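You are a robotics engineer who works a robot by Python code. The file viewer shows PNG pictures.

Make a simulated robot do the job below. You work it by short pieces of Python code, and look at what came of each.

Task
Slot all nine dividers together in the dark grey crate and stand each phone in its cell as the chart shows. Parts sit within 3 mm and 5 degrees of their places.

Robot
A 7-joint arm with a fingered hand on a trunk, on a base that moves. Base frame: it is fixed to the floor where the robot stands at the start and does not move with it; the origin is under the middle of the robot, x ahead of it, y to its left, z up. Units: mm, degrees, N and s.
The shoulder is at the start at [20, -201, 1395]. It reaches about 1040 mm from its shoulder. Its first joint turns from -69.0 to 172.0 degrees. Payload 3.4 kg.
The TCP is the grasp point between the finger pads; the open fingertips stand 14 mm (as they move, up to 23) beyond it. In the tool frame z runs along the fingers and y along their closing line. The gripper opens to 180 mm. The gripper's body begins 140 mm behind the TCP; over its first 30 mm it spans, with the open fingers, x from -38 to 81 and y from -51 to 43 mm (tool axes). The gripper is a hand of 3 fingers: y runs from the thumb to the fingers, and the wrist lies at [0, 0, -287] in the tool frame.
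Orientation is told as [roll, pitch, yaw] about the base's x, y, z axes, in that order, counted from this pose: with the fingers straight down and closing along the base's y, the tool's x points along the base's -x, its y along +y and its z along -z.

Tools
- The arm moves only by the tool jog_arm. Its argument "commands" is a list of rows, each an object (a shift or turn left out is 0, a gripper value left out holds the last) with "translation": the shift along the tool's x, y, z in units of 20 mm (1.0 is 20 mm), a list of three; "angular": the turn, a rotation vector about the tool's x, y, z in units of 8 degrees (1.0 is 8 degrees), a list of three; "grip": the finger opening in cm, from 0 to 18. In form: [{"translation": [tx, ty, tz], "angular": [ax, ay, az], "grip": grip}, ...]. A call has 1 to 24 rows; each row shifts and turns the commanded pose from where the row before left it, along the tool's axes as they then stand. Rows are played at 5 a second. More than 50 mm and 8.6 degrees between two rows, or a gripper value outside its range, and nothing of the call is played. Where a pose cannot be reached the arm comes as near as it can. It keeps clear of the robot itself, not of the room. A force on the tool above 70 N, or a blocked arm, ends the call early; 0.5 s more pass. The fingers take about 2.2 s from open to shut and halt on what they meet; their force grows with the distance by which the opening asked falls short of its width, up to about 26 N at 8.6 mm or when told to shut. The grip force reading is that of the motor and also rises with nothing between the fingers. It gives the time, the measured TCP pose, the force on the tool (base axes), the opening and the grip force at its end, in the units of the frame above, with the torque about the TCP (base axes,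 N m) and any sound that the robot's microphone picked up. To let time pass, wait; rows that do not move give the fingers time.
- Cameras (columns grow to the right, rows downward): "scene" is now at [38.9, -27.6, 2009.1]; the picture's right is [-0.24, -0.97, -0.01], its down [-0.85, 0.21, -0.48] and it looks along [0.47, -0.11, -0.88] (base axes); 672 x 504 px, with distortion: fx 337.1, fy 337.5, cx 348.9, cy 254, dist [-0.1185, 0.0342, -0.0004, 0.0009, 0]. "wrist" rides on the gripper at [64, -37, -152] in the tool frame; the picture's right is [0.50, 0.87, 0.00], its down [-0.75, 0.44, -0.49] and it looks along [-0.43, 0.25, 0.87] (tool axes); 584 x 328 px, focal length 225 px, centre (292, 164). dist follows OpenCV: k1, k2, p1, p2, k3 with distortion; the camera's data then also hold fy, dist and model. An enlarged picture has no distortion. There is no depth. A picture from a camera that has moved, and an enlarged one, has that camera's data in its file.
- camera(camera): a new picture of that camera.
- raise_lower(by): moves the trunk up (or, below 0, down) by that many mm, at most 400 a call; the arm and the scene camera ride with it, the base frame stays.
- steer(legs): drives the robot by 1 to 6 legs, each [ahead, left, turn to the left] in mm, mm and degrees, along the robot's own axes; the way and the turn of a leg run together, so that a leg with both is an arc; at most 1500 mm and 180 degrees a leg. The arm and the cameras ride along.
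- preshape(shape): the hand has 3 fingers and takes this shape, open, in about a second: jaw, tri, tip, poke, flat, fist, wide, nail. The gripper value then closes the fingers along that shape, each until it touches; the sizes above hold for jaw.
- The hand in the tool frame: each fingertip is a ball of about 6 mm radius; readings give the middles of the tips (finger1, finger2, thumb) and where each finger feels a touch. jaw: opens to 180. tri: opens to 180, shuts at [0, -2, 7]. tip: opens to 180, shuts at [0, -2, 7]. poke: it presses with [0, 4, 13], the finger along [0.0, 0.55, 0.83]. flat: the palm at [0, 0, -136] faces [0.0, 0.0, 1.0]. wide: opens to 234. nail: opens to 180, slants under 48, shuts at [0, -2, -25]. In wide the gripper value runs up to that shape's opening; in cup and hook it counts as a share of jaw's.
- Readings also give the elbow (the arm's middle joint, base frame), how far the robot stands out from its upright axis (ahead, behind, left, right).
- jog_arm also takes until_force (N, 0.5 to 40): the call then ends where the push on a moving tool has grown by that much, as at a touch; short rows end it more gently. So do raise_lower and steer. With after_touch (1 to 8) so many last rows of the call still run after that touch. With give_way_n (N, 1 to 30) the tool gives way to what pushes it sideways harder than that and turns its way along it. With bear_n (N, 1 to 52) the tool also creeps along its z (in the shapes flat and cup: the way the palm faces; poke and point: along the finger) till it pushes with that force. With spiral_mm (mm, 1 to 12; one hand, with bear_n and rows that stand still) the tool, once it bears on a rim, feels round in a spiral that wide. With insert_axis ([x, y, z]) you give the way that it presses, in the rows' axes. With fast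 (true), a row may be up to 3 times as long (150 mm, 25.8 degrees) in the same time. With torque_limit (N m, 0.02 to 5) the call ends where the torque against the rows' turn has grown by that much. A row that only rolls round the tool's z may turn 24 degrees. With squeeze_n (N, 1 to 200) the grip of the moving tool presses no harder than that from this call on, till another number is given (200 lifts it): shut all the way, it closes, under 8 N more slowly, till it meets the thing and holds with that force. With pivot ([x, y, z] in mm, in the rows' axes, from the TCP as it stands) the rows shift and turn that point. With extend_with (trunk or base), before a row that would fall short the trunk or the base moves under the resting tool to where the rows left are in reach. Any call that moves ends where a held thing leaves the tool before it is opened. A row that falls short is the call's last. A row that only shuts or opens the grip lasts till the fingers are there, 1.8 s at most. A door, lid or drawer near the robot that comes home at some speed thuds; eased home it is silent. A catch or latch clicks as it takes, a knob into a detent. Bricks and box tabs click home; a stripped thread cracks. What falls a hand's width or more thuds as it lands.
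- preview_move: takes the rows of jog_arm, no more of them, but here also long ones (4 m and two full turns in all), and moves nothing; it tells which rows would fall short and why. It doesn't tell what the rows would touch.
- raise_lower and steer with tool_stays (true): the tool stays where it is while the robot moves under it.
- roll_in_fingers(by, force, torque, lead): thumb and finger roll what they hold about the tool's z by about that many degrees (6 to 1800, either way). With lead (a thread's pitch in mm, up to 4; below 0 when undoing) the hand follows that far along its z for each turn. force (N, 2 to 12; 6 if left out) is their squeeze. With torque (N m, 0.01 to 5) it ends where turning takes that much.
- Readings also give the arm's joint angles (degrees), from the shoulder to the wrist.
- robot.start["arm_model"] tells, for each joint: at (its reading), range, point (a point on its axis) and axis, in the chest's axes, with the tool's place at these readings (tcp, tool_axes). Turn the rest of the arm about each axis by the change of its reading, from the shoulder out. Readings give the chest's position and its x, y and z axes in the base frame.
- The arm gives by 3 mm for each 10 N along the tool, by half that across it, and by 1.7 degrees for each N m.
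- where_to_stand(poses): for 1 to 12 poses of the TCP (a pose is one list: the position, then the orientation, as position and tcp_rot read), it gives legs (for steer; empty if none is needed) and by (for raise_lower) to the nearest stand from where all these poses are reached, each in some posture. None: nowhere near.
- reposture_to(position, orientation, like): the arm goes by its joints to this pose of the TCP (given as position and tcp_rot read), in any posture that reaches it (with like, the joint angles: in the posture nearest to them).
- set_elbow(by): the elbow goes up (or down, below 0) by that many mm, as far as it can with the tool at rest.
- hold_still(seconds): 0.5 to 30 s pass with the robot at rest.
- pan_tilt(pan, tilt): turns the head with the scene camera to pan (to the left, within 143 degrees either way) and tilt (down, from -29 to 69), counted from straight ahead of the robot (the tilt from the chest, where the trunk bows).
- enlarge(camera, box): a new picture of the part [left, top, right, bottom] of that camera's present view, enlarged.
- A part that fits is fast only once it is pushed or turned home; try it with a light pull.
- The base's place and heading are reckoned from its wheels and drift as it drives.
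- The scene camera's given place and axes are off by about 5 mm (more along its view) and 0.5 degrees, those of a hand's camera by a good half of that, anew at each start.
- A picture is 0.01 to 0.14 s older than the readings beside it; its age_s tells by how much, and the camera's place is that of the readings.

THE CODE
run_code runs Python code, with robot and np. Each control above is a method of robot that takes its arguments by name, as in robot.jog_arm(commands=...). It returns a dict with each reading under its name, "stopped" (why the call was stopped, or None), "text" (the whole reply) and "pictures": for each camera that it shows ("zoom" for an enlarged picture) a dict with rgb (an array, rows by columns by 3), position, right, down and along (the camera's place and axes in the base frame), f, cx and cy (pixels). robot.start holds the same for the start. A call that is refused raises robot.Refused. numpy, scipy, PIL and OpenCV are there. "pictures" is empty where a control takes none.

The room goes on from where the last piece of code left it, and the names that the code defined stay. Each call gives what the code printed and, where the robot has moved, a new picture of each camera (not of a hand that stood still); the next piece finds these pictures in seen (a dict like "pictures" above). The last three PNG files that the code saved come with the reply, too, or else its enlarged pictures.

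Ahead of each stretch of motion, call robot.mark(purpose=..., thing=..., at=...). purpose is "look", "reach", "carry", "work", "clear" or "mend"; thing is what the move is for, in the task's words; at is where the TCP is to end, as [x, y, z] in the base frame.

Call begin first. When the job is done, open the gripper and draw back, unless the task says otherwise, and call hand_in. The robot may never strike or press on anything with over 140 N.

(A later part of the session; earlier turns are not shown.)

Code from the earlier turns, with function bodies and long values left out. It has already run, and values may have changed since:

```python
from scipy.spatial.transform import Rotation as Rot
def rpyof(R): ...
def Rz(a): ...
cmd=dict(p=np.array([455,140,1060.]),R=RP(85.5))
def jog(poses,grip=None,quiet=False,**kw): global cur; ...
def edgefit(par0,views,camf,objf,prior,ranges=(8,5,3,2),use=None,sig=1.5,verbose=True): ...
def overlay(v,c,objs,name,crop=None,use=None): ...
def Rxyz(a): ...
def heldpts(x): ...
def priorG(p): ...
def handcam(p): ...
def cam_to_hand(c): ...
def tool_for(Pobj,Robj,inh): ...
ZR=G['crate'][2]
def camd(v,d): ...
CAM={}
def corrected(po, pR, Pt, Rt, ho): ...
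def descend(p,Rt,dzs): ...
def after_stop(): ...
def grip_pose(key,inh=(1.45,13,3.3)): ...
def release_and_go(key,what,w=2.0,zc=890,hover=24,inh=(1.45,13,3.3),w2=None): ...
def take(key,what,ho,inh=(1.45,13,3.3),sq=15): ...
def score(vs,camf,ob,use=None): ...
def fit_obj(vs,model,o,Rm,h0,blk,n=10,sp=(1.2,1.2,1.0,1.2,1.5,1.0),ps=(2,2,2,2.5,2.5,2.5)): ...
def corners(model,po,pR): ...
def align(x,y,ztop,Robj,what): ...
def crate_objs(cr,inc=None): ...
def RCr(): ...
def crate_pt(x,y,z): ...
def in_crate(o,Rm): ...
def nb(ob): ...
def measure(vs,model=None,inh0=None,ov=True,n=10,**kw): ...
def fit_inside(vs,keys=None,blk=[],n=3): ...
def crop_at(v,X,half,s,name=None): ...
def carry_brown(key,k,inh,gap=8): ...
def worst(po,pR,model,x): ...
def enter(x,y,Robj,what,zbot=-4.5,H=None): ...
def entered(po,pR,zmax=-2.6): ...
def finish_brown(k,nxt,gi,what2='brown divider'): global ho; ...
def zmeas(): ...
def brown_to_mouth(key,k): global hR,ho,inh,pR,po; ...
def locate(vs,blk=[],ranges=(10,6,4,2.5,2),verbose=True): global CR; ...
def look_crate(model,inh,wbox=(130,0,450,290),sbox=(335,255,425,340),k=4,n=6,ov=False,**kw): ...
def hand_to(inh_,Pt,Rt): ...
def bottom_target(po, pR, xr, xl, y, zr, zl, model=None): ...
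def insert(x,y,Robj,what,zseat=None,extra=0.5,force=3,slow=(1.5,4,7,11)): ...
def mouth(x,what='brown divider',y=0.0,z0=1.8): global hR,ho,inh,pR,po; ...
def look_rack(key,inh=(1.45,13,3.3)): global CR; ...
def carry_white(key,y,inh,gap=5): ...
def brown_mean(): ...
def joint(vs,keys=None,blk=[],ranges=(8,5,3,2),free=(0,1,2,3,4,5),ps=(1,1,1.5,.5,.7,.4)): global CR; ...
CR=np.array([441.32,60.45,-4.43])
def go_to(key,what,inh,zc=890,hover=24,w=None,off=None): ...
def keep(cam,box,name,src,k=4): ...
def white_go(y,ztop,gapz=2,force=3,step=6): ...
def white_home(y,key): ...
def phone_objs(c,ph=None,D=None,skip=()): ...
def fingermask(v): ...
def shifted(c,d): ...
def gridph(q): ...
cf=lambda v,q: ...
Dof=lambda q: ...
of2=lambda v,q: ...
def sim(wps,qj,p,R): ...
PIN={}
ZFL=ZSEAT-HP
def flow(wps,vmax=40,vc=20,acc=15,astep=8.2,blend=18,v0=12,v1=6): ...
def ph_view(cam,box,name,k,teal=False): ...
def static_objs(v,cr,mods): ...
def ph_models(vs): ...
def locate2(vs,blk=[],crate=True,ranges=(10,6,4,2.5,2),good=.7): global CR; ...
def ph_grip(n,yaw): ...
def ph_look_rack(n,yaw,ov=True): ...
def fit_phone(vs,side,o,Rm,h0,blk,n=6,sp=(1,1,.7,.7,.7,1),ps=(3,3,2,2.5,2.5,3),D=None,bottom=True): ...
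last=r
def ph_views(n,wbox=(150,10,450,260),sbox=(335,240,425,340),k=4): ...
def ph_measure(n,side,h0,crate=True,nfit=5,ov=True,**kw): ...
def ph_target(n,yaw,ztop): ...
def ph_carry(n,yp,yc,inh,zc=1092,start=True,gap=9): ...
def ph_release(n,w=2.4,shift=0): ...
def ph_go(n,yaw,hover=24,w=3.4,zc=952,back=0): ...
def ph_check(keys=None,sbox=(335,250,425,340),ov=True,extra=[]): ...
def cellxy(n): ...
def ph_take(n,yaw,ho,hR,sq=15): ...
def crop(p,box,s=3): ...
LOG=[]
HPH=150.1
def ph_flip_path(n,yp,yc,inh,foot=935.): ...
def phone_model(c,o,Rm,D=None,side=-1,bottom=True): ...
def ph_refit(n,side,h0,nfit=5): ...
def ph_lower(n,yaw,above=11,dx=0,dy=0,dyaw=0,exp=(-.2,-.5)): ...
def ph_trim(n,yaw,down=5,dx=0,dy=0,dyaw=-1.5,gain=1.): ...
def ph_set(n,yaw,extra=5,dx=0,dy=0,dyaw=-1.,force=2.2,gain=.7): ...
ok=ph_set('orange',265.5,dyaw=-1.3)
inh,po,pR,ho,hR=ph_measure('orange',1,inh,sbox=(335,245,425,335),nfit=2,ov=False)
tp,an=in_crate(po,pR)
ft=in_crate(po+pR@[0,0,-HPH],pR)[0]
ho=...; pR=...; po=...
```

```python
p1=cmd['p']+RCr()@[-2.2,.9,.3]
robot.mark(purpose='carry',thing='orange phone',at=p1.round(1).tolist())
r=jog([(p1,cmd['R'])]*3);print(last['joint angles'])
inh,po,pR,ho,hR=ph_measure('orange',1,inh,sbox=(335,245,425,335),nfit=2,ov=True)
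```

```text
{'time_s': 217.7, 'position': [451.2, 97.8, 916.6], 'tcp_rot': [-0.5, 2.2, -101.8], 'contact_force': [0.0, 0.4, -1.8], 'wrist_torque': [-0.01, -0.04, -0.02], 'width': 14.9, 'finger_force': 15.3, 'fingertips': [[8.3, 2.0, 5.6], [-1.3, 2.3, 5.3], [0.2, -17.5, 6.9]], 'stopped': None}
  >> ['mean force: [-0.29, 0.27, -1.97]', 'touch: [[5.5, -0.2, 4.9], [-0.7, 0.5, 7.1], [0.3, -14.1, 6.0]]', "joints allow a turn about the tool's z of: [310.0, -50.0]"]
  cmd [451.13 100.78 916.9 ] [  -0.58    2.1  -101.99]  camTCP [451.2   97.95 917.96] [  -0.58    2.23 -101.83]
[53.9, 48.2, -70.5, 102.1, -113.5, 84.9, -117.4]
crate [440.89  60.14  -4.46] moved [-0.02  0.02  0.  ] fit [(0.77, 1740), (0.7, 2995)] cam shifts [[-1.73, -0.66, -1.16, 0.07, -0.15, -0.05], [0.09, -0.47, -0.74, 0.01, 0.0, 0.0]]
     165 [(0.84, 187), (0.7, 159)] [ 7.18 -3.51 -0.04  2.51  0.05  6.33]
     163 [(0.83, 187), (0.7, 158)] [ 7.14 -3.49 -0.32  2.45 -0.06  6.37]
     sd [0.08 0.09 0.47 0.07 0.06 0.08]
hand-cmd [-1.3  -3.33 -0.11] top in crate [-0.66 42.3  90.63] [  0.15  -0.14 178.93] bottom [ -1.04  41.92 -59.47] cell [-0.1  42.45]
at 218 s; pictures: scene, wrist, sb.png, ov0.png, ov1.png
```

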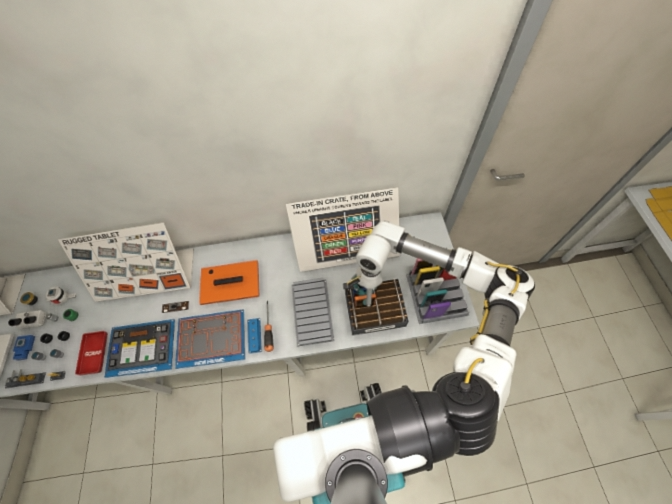

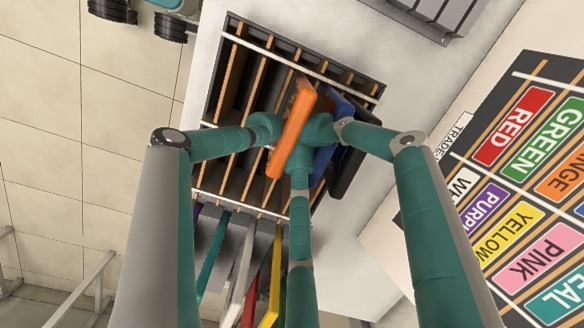

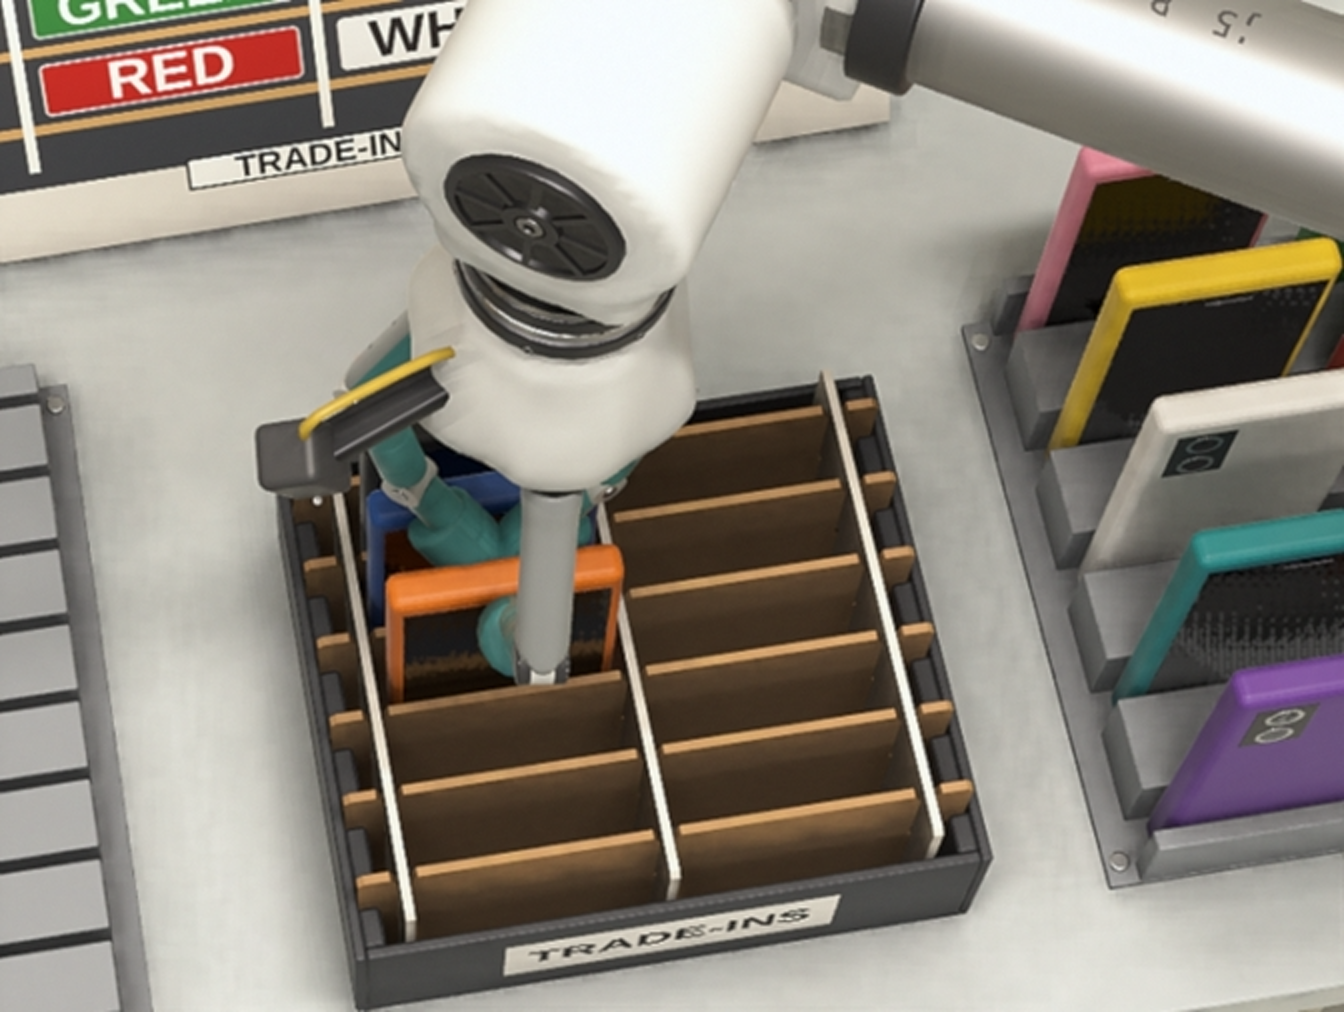

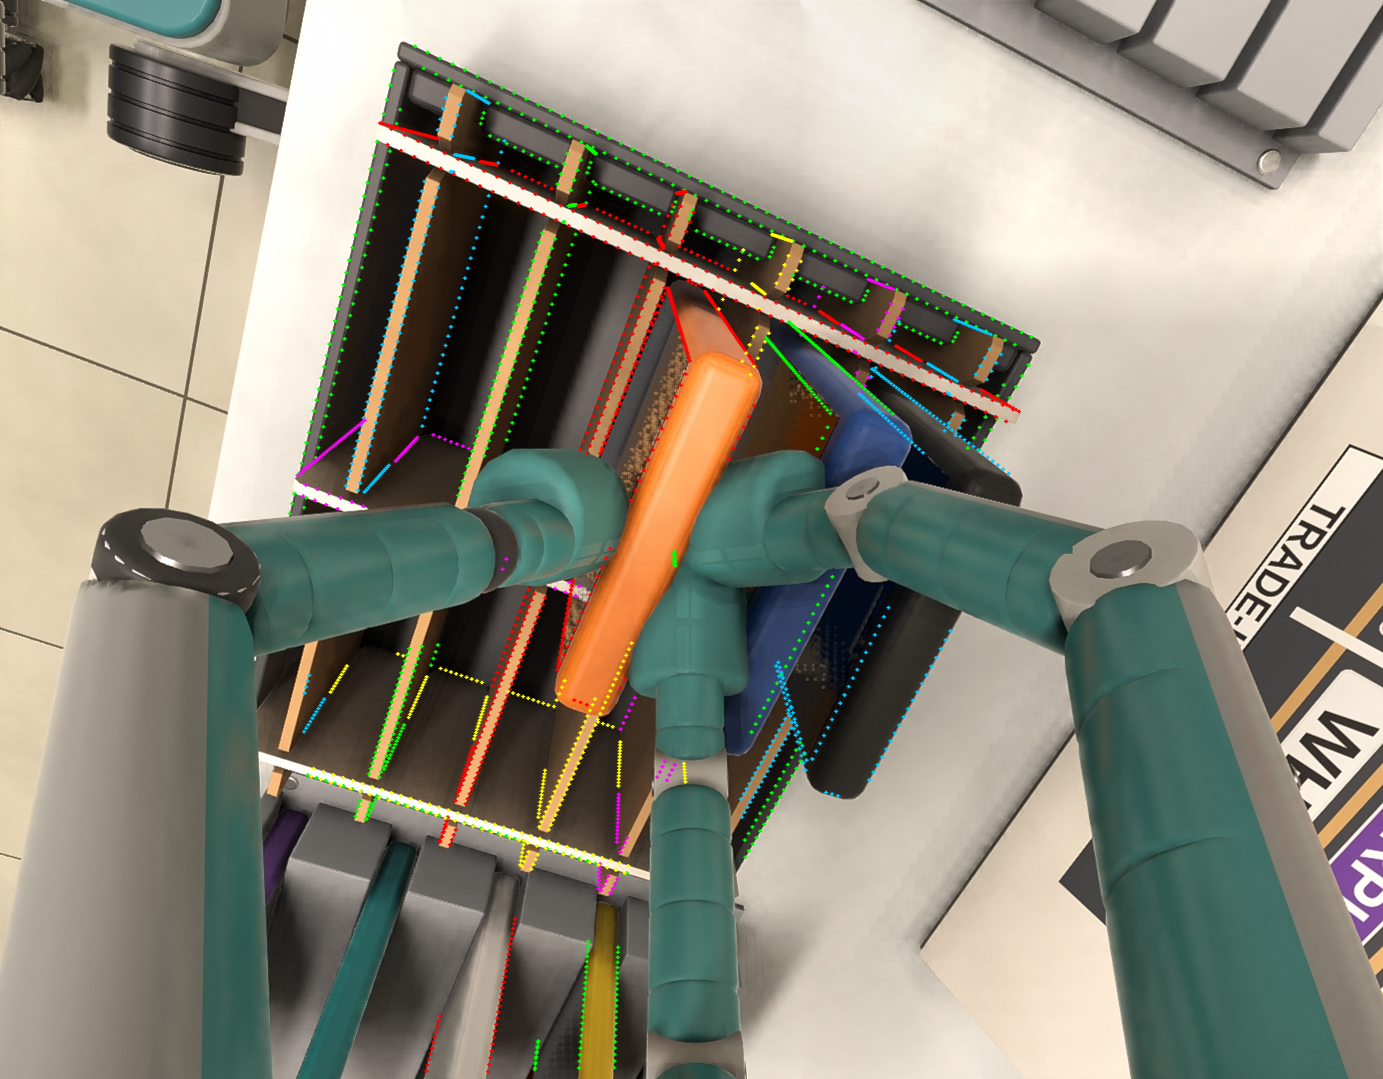

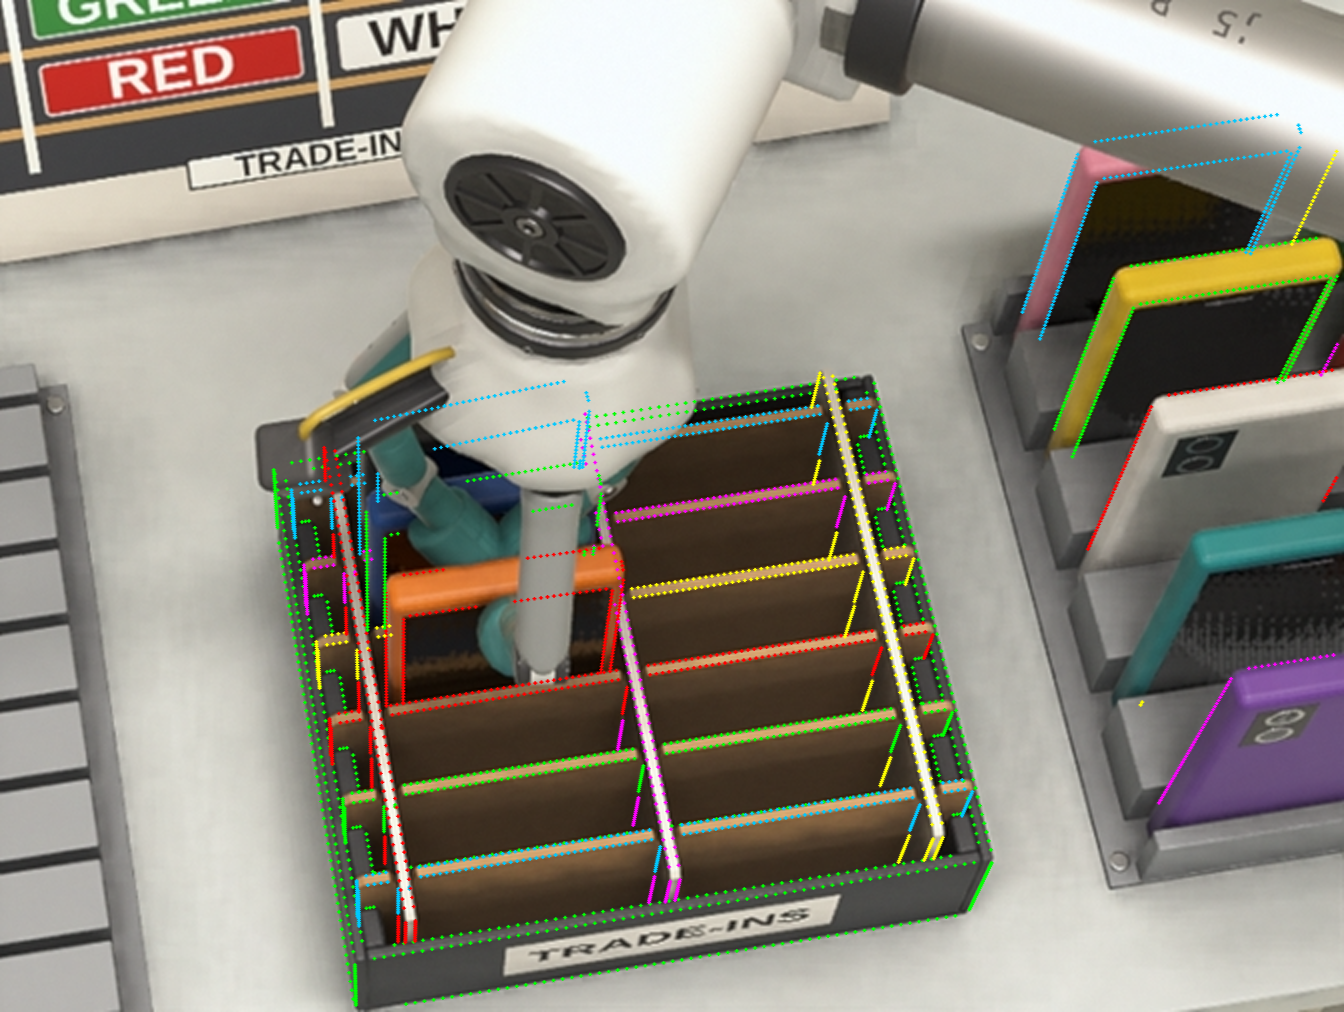

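```python
vs=['wb','sb'];o,Rm=cam_to_hand(CAM['wb']);mods=ph_models(vs);st=nb(static_objs('wb',CR,mods))
h,M=fit_phone(vs,1,o,Rm,[7.0,-3.3,2.3,2.3,0.1,6.3],st,n=4,ps=(2,2,.25,2,2,2));P_,R_=o+Rm@h[:3],Rm@Rxyz(h[3:])
print(in_crate(P_,R_),in_crate(P_+R_@[0,0,-HPH],R_)[0])
held=[(([],M['wb'][1]),P_,R_)]
oc=np.r_[CR[:2],ZR]
for k in('blue','black'):
    oth=nb(crate_objs(CR))+held+nb([(mods['wb'][n],oc+RCr()@p[:3],RCr()@Rxyz(p[3:])) for n,p in PIN.items() if n!=k])
    hb,Mb=fit_phone(['wb'],-1,oc,RCr(),PIN[k],oth,n=5,ps=(3,3,.3,.3,2,2),bottom=False)
overlay('wb',CAM['wb'],[(M['wb'],P_,R_)]+st,'ov0');overlay('sb',CAM['sb'],[(M['sb'],P_,R_)]+st,'ov1')
```

```text
176 [(0.9, 188), (0.69, 158)] [ 7.38 -3.75  2.31  2.65  0.25  6.47]
     161 [(0.83, 190), (0.68, 157)] [ 7.27 -3.67  2.23  2.47 -0.03  6.43]
     159 [(0.83, 190), (0.68, 157)] [ 7.28 -3.68  2.22  2.47 -0.03  6.45]
     sd [0.06 0.08 0.23 0.06 0.05 0.08]
(array([-0.82, 42.46, 92.99]), array([  0.28,   0.06, 179.07])) [ -0.68  41.71 -57.11]
     60 [(0.83, 114)] [28.07 43.73 93.29 -0.23 -0.88  0.51]
     60 [(0.81, 117)] [28.04 43.75 93.28 -0.26 -0.98  0.57]
     59 [(0.82, 114)] [28.07 43.73 93.29 -0.2  -0.81  0.51]
     sd [0.16 0.12 0.29 0.13 0.32 0.27]
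     45 [(0.66, 126)] [53.07 42.16 93.31  0.02 -0.27  3.36]
     45 [(0.66, 126)] [53.07 42.16 93.31  0.03 -0.27  3.35]
     45 [(0.66, 126)] [53.08 42.15 93.3   0.02 -0.3   3.32]
     sd [0.2  0.13 0.25 0.17 0.49 0.31]
at 218 s; pictures: ov0.png, ov1.png
```

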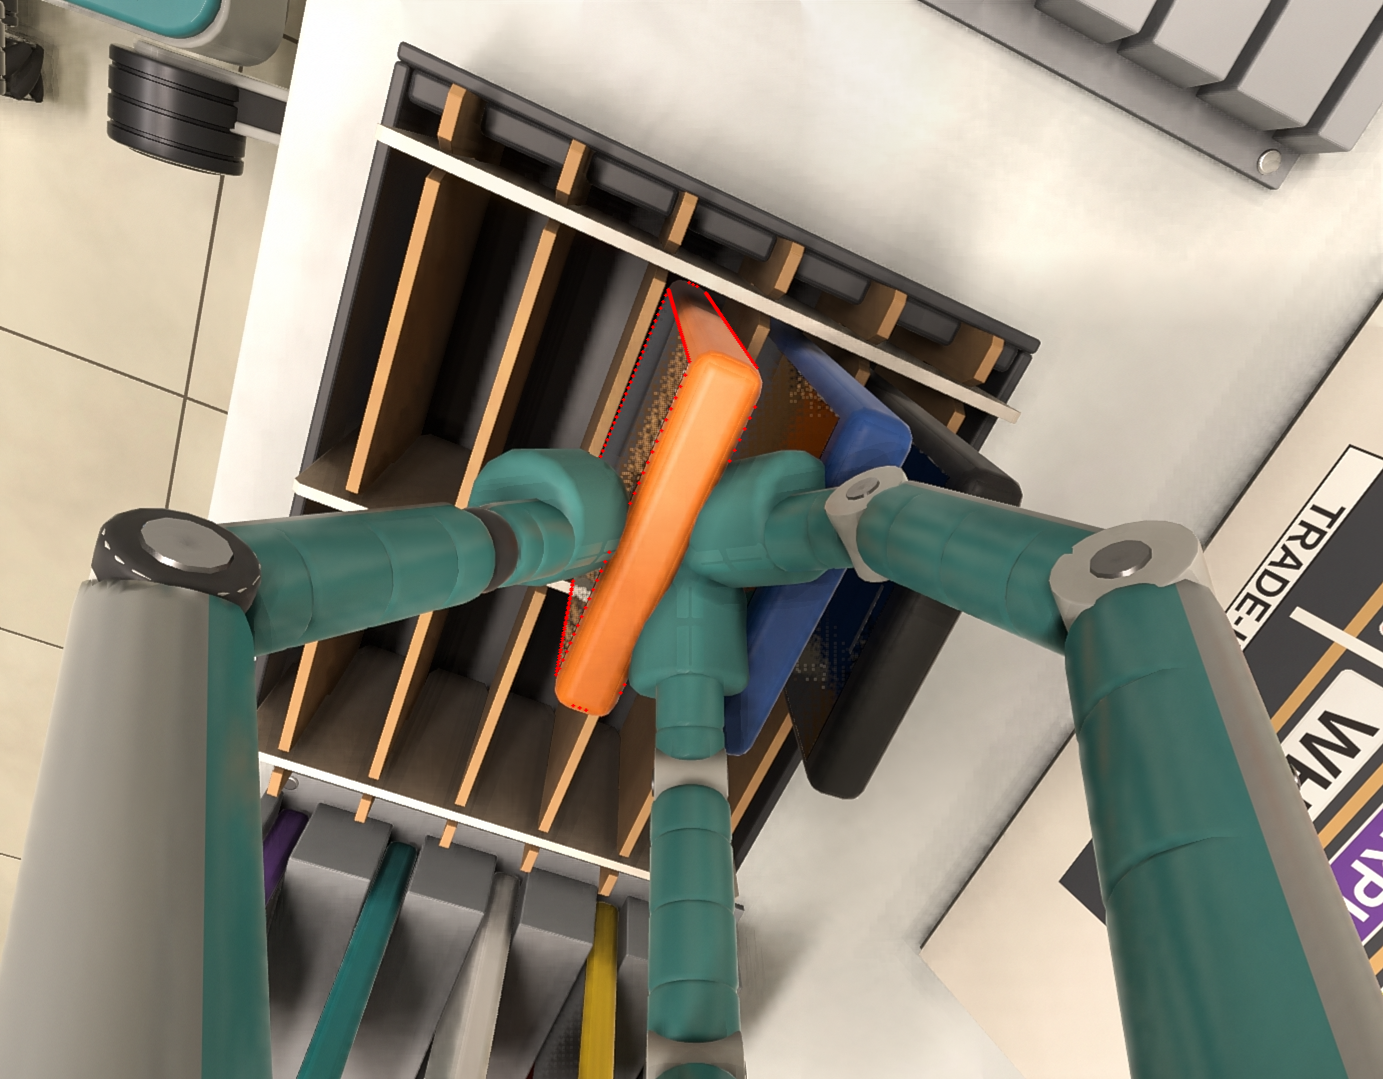

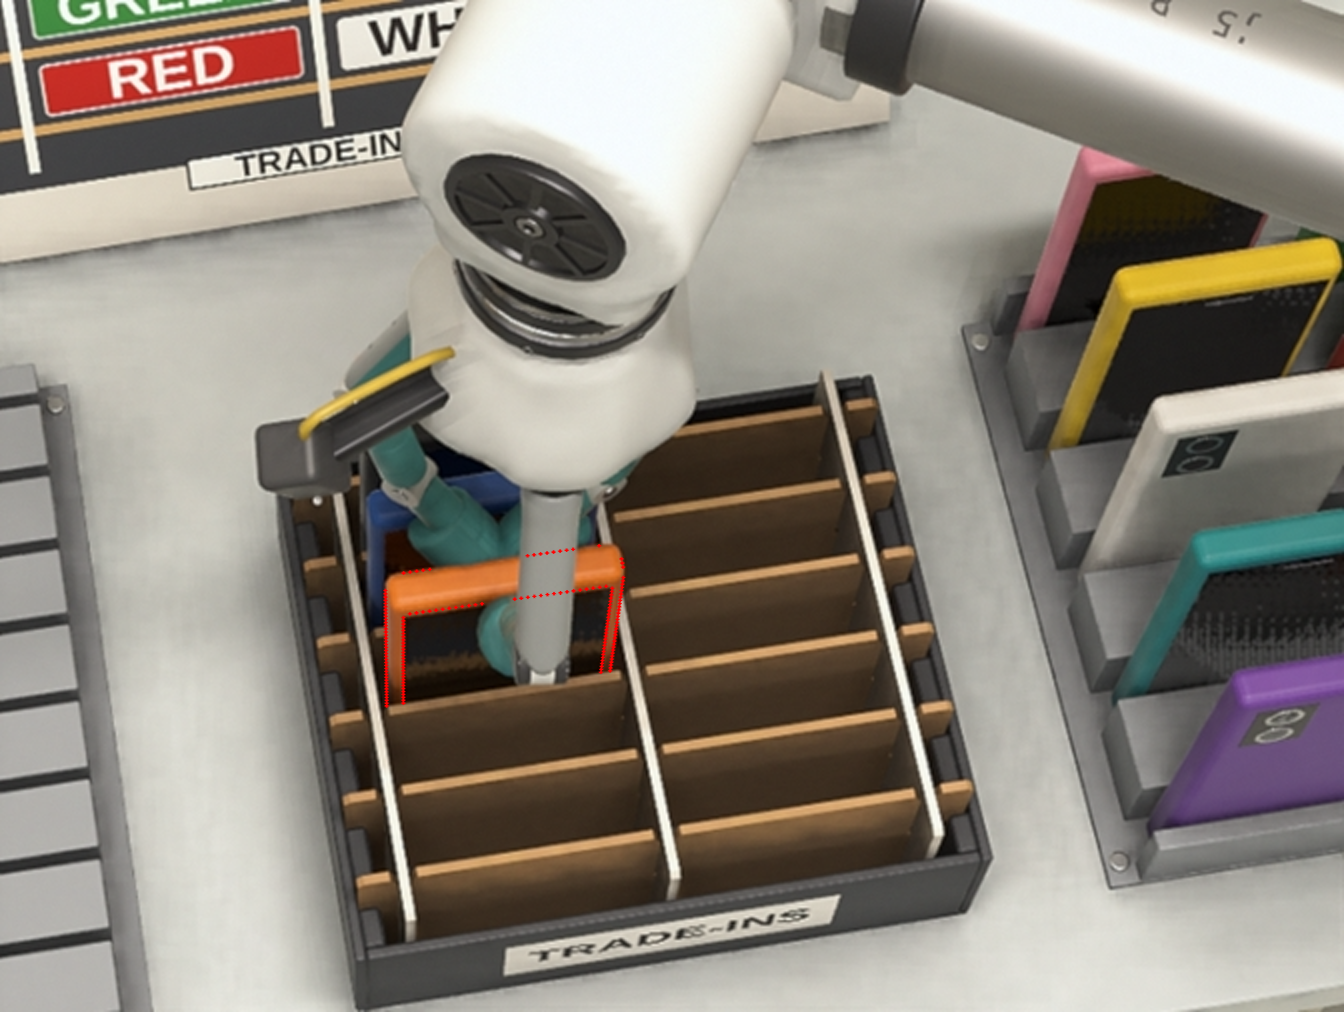

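```python
PIN['blue']=np.array([28.0,43.7,93.3,0,0,.5]);inh=h
def ph_measure(n,side,h0,crate=True,nfit=5,ov=True,ps=(3,3,2,2.5,2.5,3),**kw):
    ph_views(n,**kw);vs=['wb','sb'];h=np.array(h0,float)
    o,Rm=cam_to_hand(camd('wb',np.zeros(6)))
    blk=[(([],[(np.array([-8.5,-39,-150]),np.array([8.5,39,1.5]))]),o+Rm@h[:3],Rm@Rxyz(h[3:]))]
    mods=locate2(vs,blk,crate=crate);o,Rm=cam_to_hand(CAM['wb']);st=nb(static_objs('wb',CR,mods))
    h,M=fit_phone(vs,side,o,Rm,h,st,n=nfit,ps=ps);po,pR=o+Rm@h[:3],Rm@Rxyz(h[3:])
    print('hand-cmd',o-cmd['p'],'top in crate',*in_crate(po,pR),'bottom',in_crate(po+pR@[0,0,-HPH],pR)[0],'cell',cellxy(n))
    if ov:
        for i,v in enumerate(vs):overlay(v,CAM[v],[(M[v],po,pR)]+static_objs(v,CR,mods),'ov%d'%i)
    return h,po,pR,o,Rm
PZ=(3,3,.35,2.5,2.5,3)
r=ph_release('orange',2.25)
inh2,po,pR,ho,hR=ph_measure('orange',1,inh,sbox=(335,245,425,335),nfit=3,ps=PZ)
```

```text
{'time_s': 218.7, 'position': [449.8, 98.0, 916.3], 'tcp_rot': [-0.5, 2.2, -101.8], 'contact_force': [0.4, 0.1, 0.2], 'wrist_torque': [0.03, 0.01, 0.01], 'width': 21.4, 'finger_force': 0.1, 'fingertips': [[10.4, 4.0, 4.2], [-5.0, 5.6, 6.1], [0.3, -20.9, 6.6]], 'stopped': None}
  >> ['mean force: [-0.29, 0.01, -0.83]', "joints allow a turn about the tool's z of: [310.0, -50.0]"]
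  cmd [451.13 100.78 916.9 ] [  -0.58    2.1  -101.99]  camTCP [451.22  98.13 917.07] [  -0.52    2.25 -101.97]
crate [440.93  60.13  -4.48] moved [ 0.04 -0.01 -0.01] fit [(0.77, 1725), (0.71, 2973)] cam shifts [[-1.6, -0.84, 0.46, 0.06, -0.07, 0.07], [0.11, -0.52, -0.78, 0.01, 0.0, -0.01]]
     179 [(0.85, 208), (0.7, 160)] [ 8.23 -3.22  2.23  2.35  0.32  4.97]
     178 [(0.85, 208), (0.7, 160)] [ 8.24 -3.22  2.24  2.35  0.32  4.98]
     178 [(0.85, 208), (0.7, 160)] [ 8.23 -3.22  2.23  2.35  0.32  4.97]
     sd [0.07 0.08 0.28 0.07 0.06 0.08]
hand-cmd [-1.26 -3.29  0.6 ] top in crate [-1.74 42.1  93.61] [ -0.01   0.06 177.56] bottom [ -1.59  42.13 -56.49] cell [-0.1  42.45]
at 219 s; pictures: scene, wrist, sb.png, ov0.png, ov1.png
```

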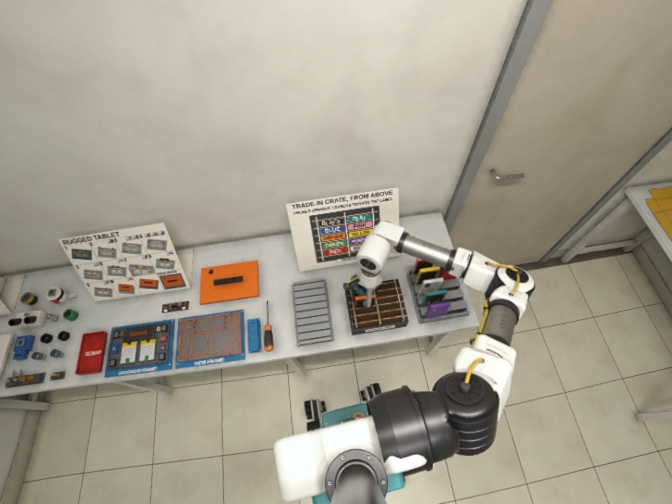

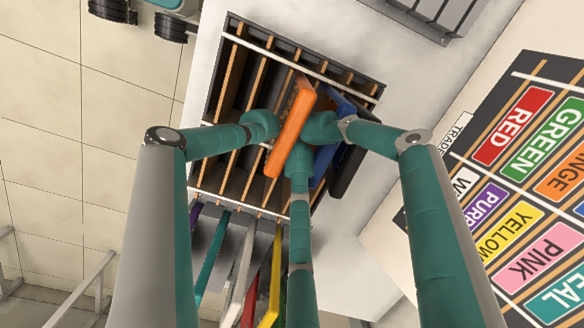

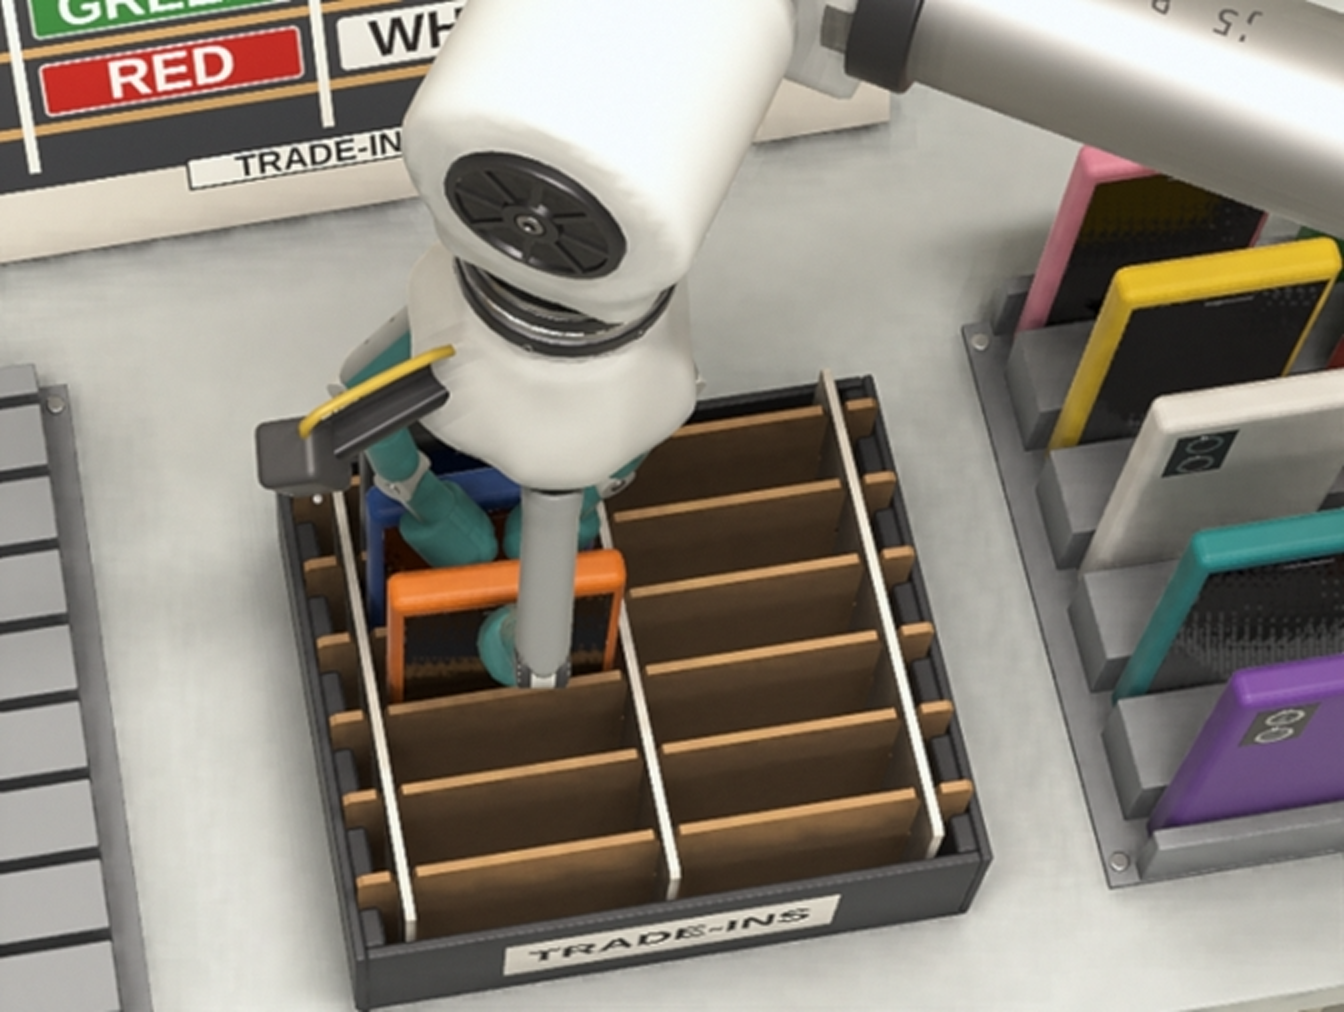

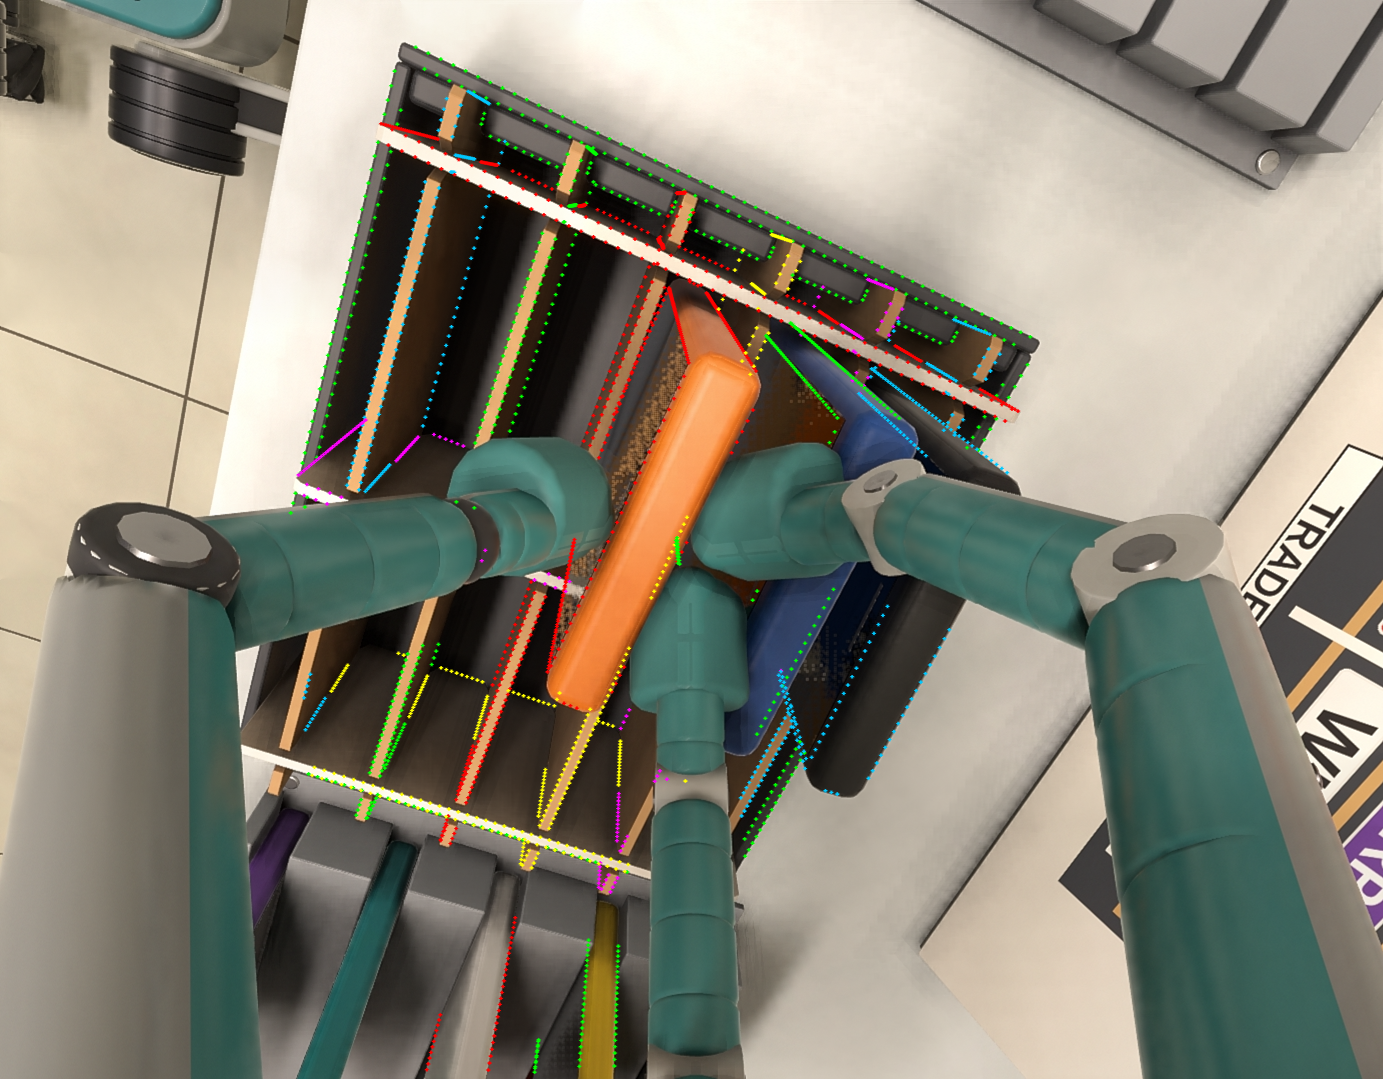

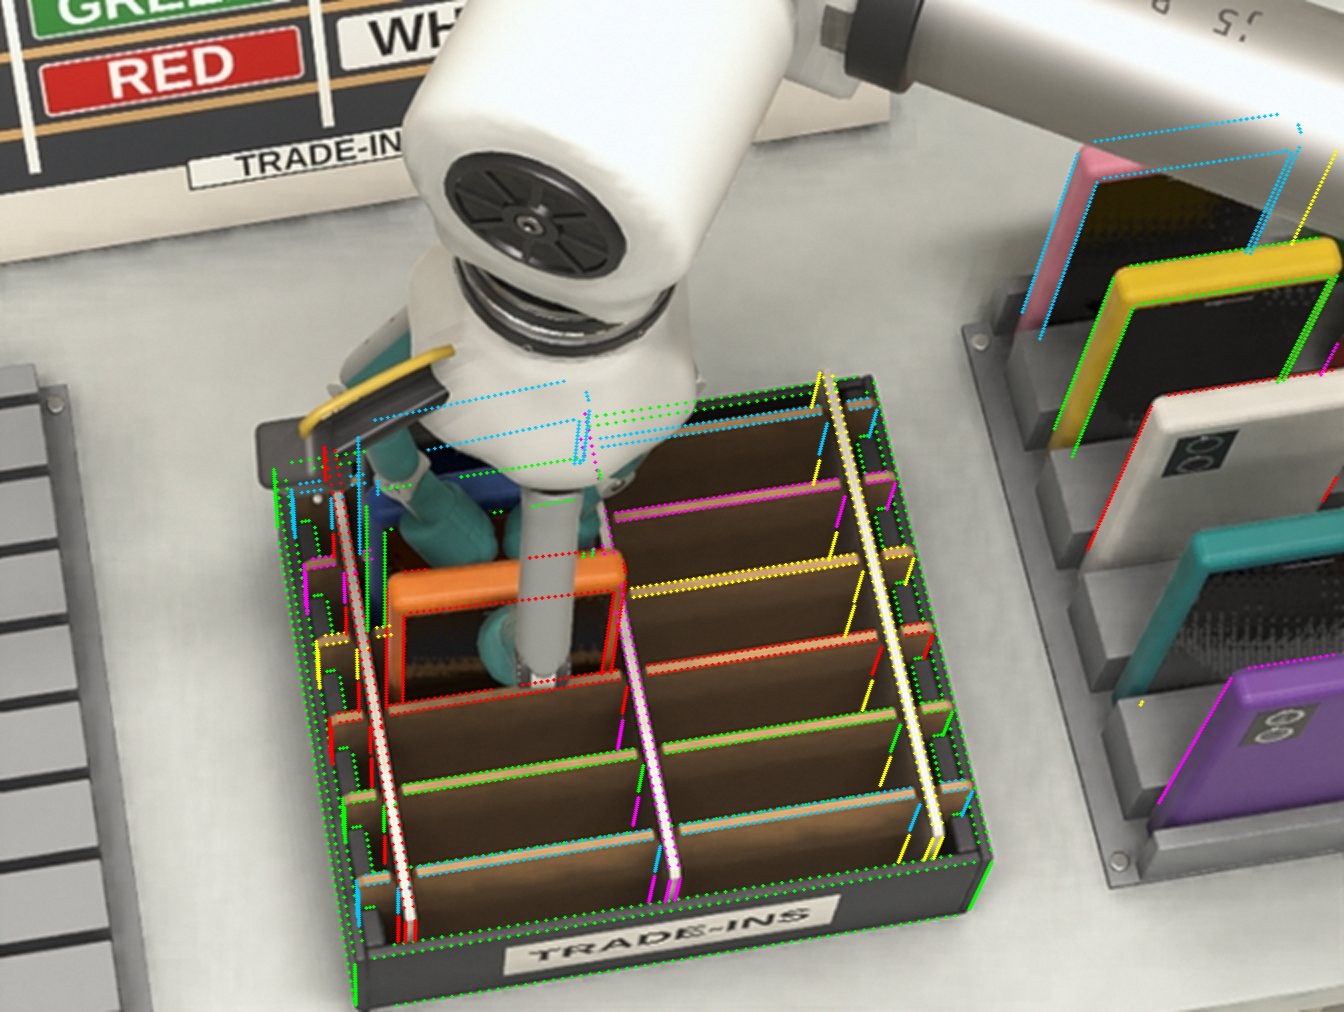

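```python
PIN['orange']=np.array([-1.6,42.1,93.3,0,0,-2.4])
def ph_check(keys=None,sbox=(345,262,410,330),ov=True,extra=[],starts=(0,-1.5,1.5)):
    ph_view('scene',sbox,'sc',2,teal=True);vs=['sc']+extra;locate2(['sc'],good=.5)
    keys=keys or list(PIN);o=np.r_[CR[:2],ZR];Rc=RCr();mods=ph_models(vs)
    for k in keys:
        rest={v:nb(crate_objs(CR))+nb([(mods[v][n],o+Rc@p[:3],Rc@Rxyz(p[3:])) for n,p in PIN.items() if n!=k]) for v in vs}
        of=lambda v,q:[(mods[v][k],o+Rc@[q['x'][0],q['x'][1],PIN[k][2]],Rc@Rz(q['x'][2]))]+rest[v];res=[]
        for s in starts:
            x0=PIN[k][[0,1,5]]+[s,0,0]
            q,sd=edgefit(dict(x=x0),vs,lambda v,q:CAM[v],of,lambda q:(q['x']-x0)/[3,3,2],ranges=(6,4,2.5,2),verbose=False)
            res.append((sum(score([v],lambda v:CAM[v],of(v,q))[0] for v in vs),q['x']))
        res.sort(key=lambda t:-t[0]);x=res[0][1];PIN[k][[0,1,5]]=x;PIN[k][3:5]=0
        print(k,'off centre',x[:2]-cellxy(k),'yaw',round(x[2],2),[(round(a),round(b[0]-cellxy(k)[0],1)) for a,b in res])
    if ov: overlay('sc',CAM['sc'],[(mods['sc'][n],o+Rc@p[:3],Rc@Rxyz(p[3:])) for n,p in PIN.items()]+nb(crate_objs(CR)),'ov1')
r=ph_go('white',265.5,back=0.3)
ho,hR=ph_look_rack('white',265.5)
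ph_check()
```

```text
12 every row is in reach
{'time_s': 221.6, 'position': [452.1, -148.6, 940.2], 'tcp_rot': [0.0, 0.0, -94.5], 'contact_force': [-0.5, 0.3, -0.5], 'wrist_torque': [-0.02, 0.01, -0.02], 'width': 34.9, 'finger_force': 0.0, 'fingertips': [[19.8, 12.1, 5.9], [-19.6, 11.9, 6.6], [0.0, -23.8, 6.2]], 'stopped': None}
  >> ["joints allow a turn about the tool's z of: [330.0, -10.0]"]
  cmd [ 451.47 -146.96  940.  ] [  0.     0.   -94.44]  camTCP [ 450.87 -148.25  940.01] [  0.06   0.12 -94.56]
crate [440.93  60.13  -4.48] moved [0. 0. 0.] fit [(0.78, 903)] cam shifts [[-0.77, 0.81, 0.45, -0.06, 0.03, 0.01]]
hand-cmd [-1.44 -0.64  0.5 ] to go [  1.44   0.94 -23.7 ] rot [-0.05  0.04  0.12]
crate [440.5   60.27  -4.48] moved [-0.43  0.14 -0.01] fit [(0.75, 2894)] cam shifts [[-0.35, -0.33, -0.08, 0.01, 0.01, 0.0]]
blue off centre [1.18 1.3 ] yaw 0.51 [(51, np.float64(1.2)), (46, np.float64(-0.5)), (42, np.float64(3.4))]
black off centre [-1.65  0.03] yaw 3.44 [(53, np.float64(-1.7)), (40, np.float64(-0.5)), (39, np.float64(-0.5))]
orange off centre [-1.29 -0.44] yaw -2.29 [(80, np.float64(-1.3)), (79, np.float64(-1.3)), (69, np.float64(-2.6))]
at 222 s; pictures: scene, wrist, ov0.png, sc.png, ov1.png
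```

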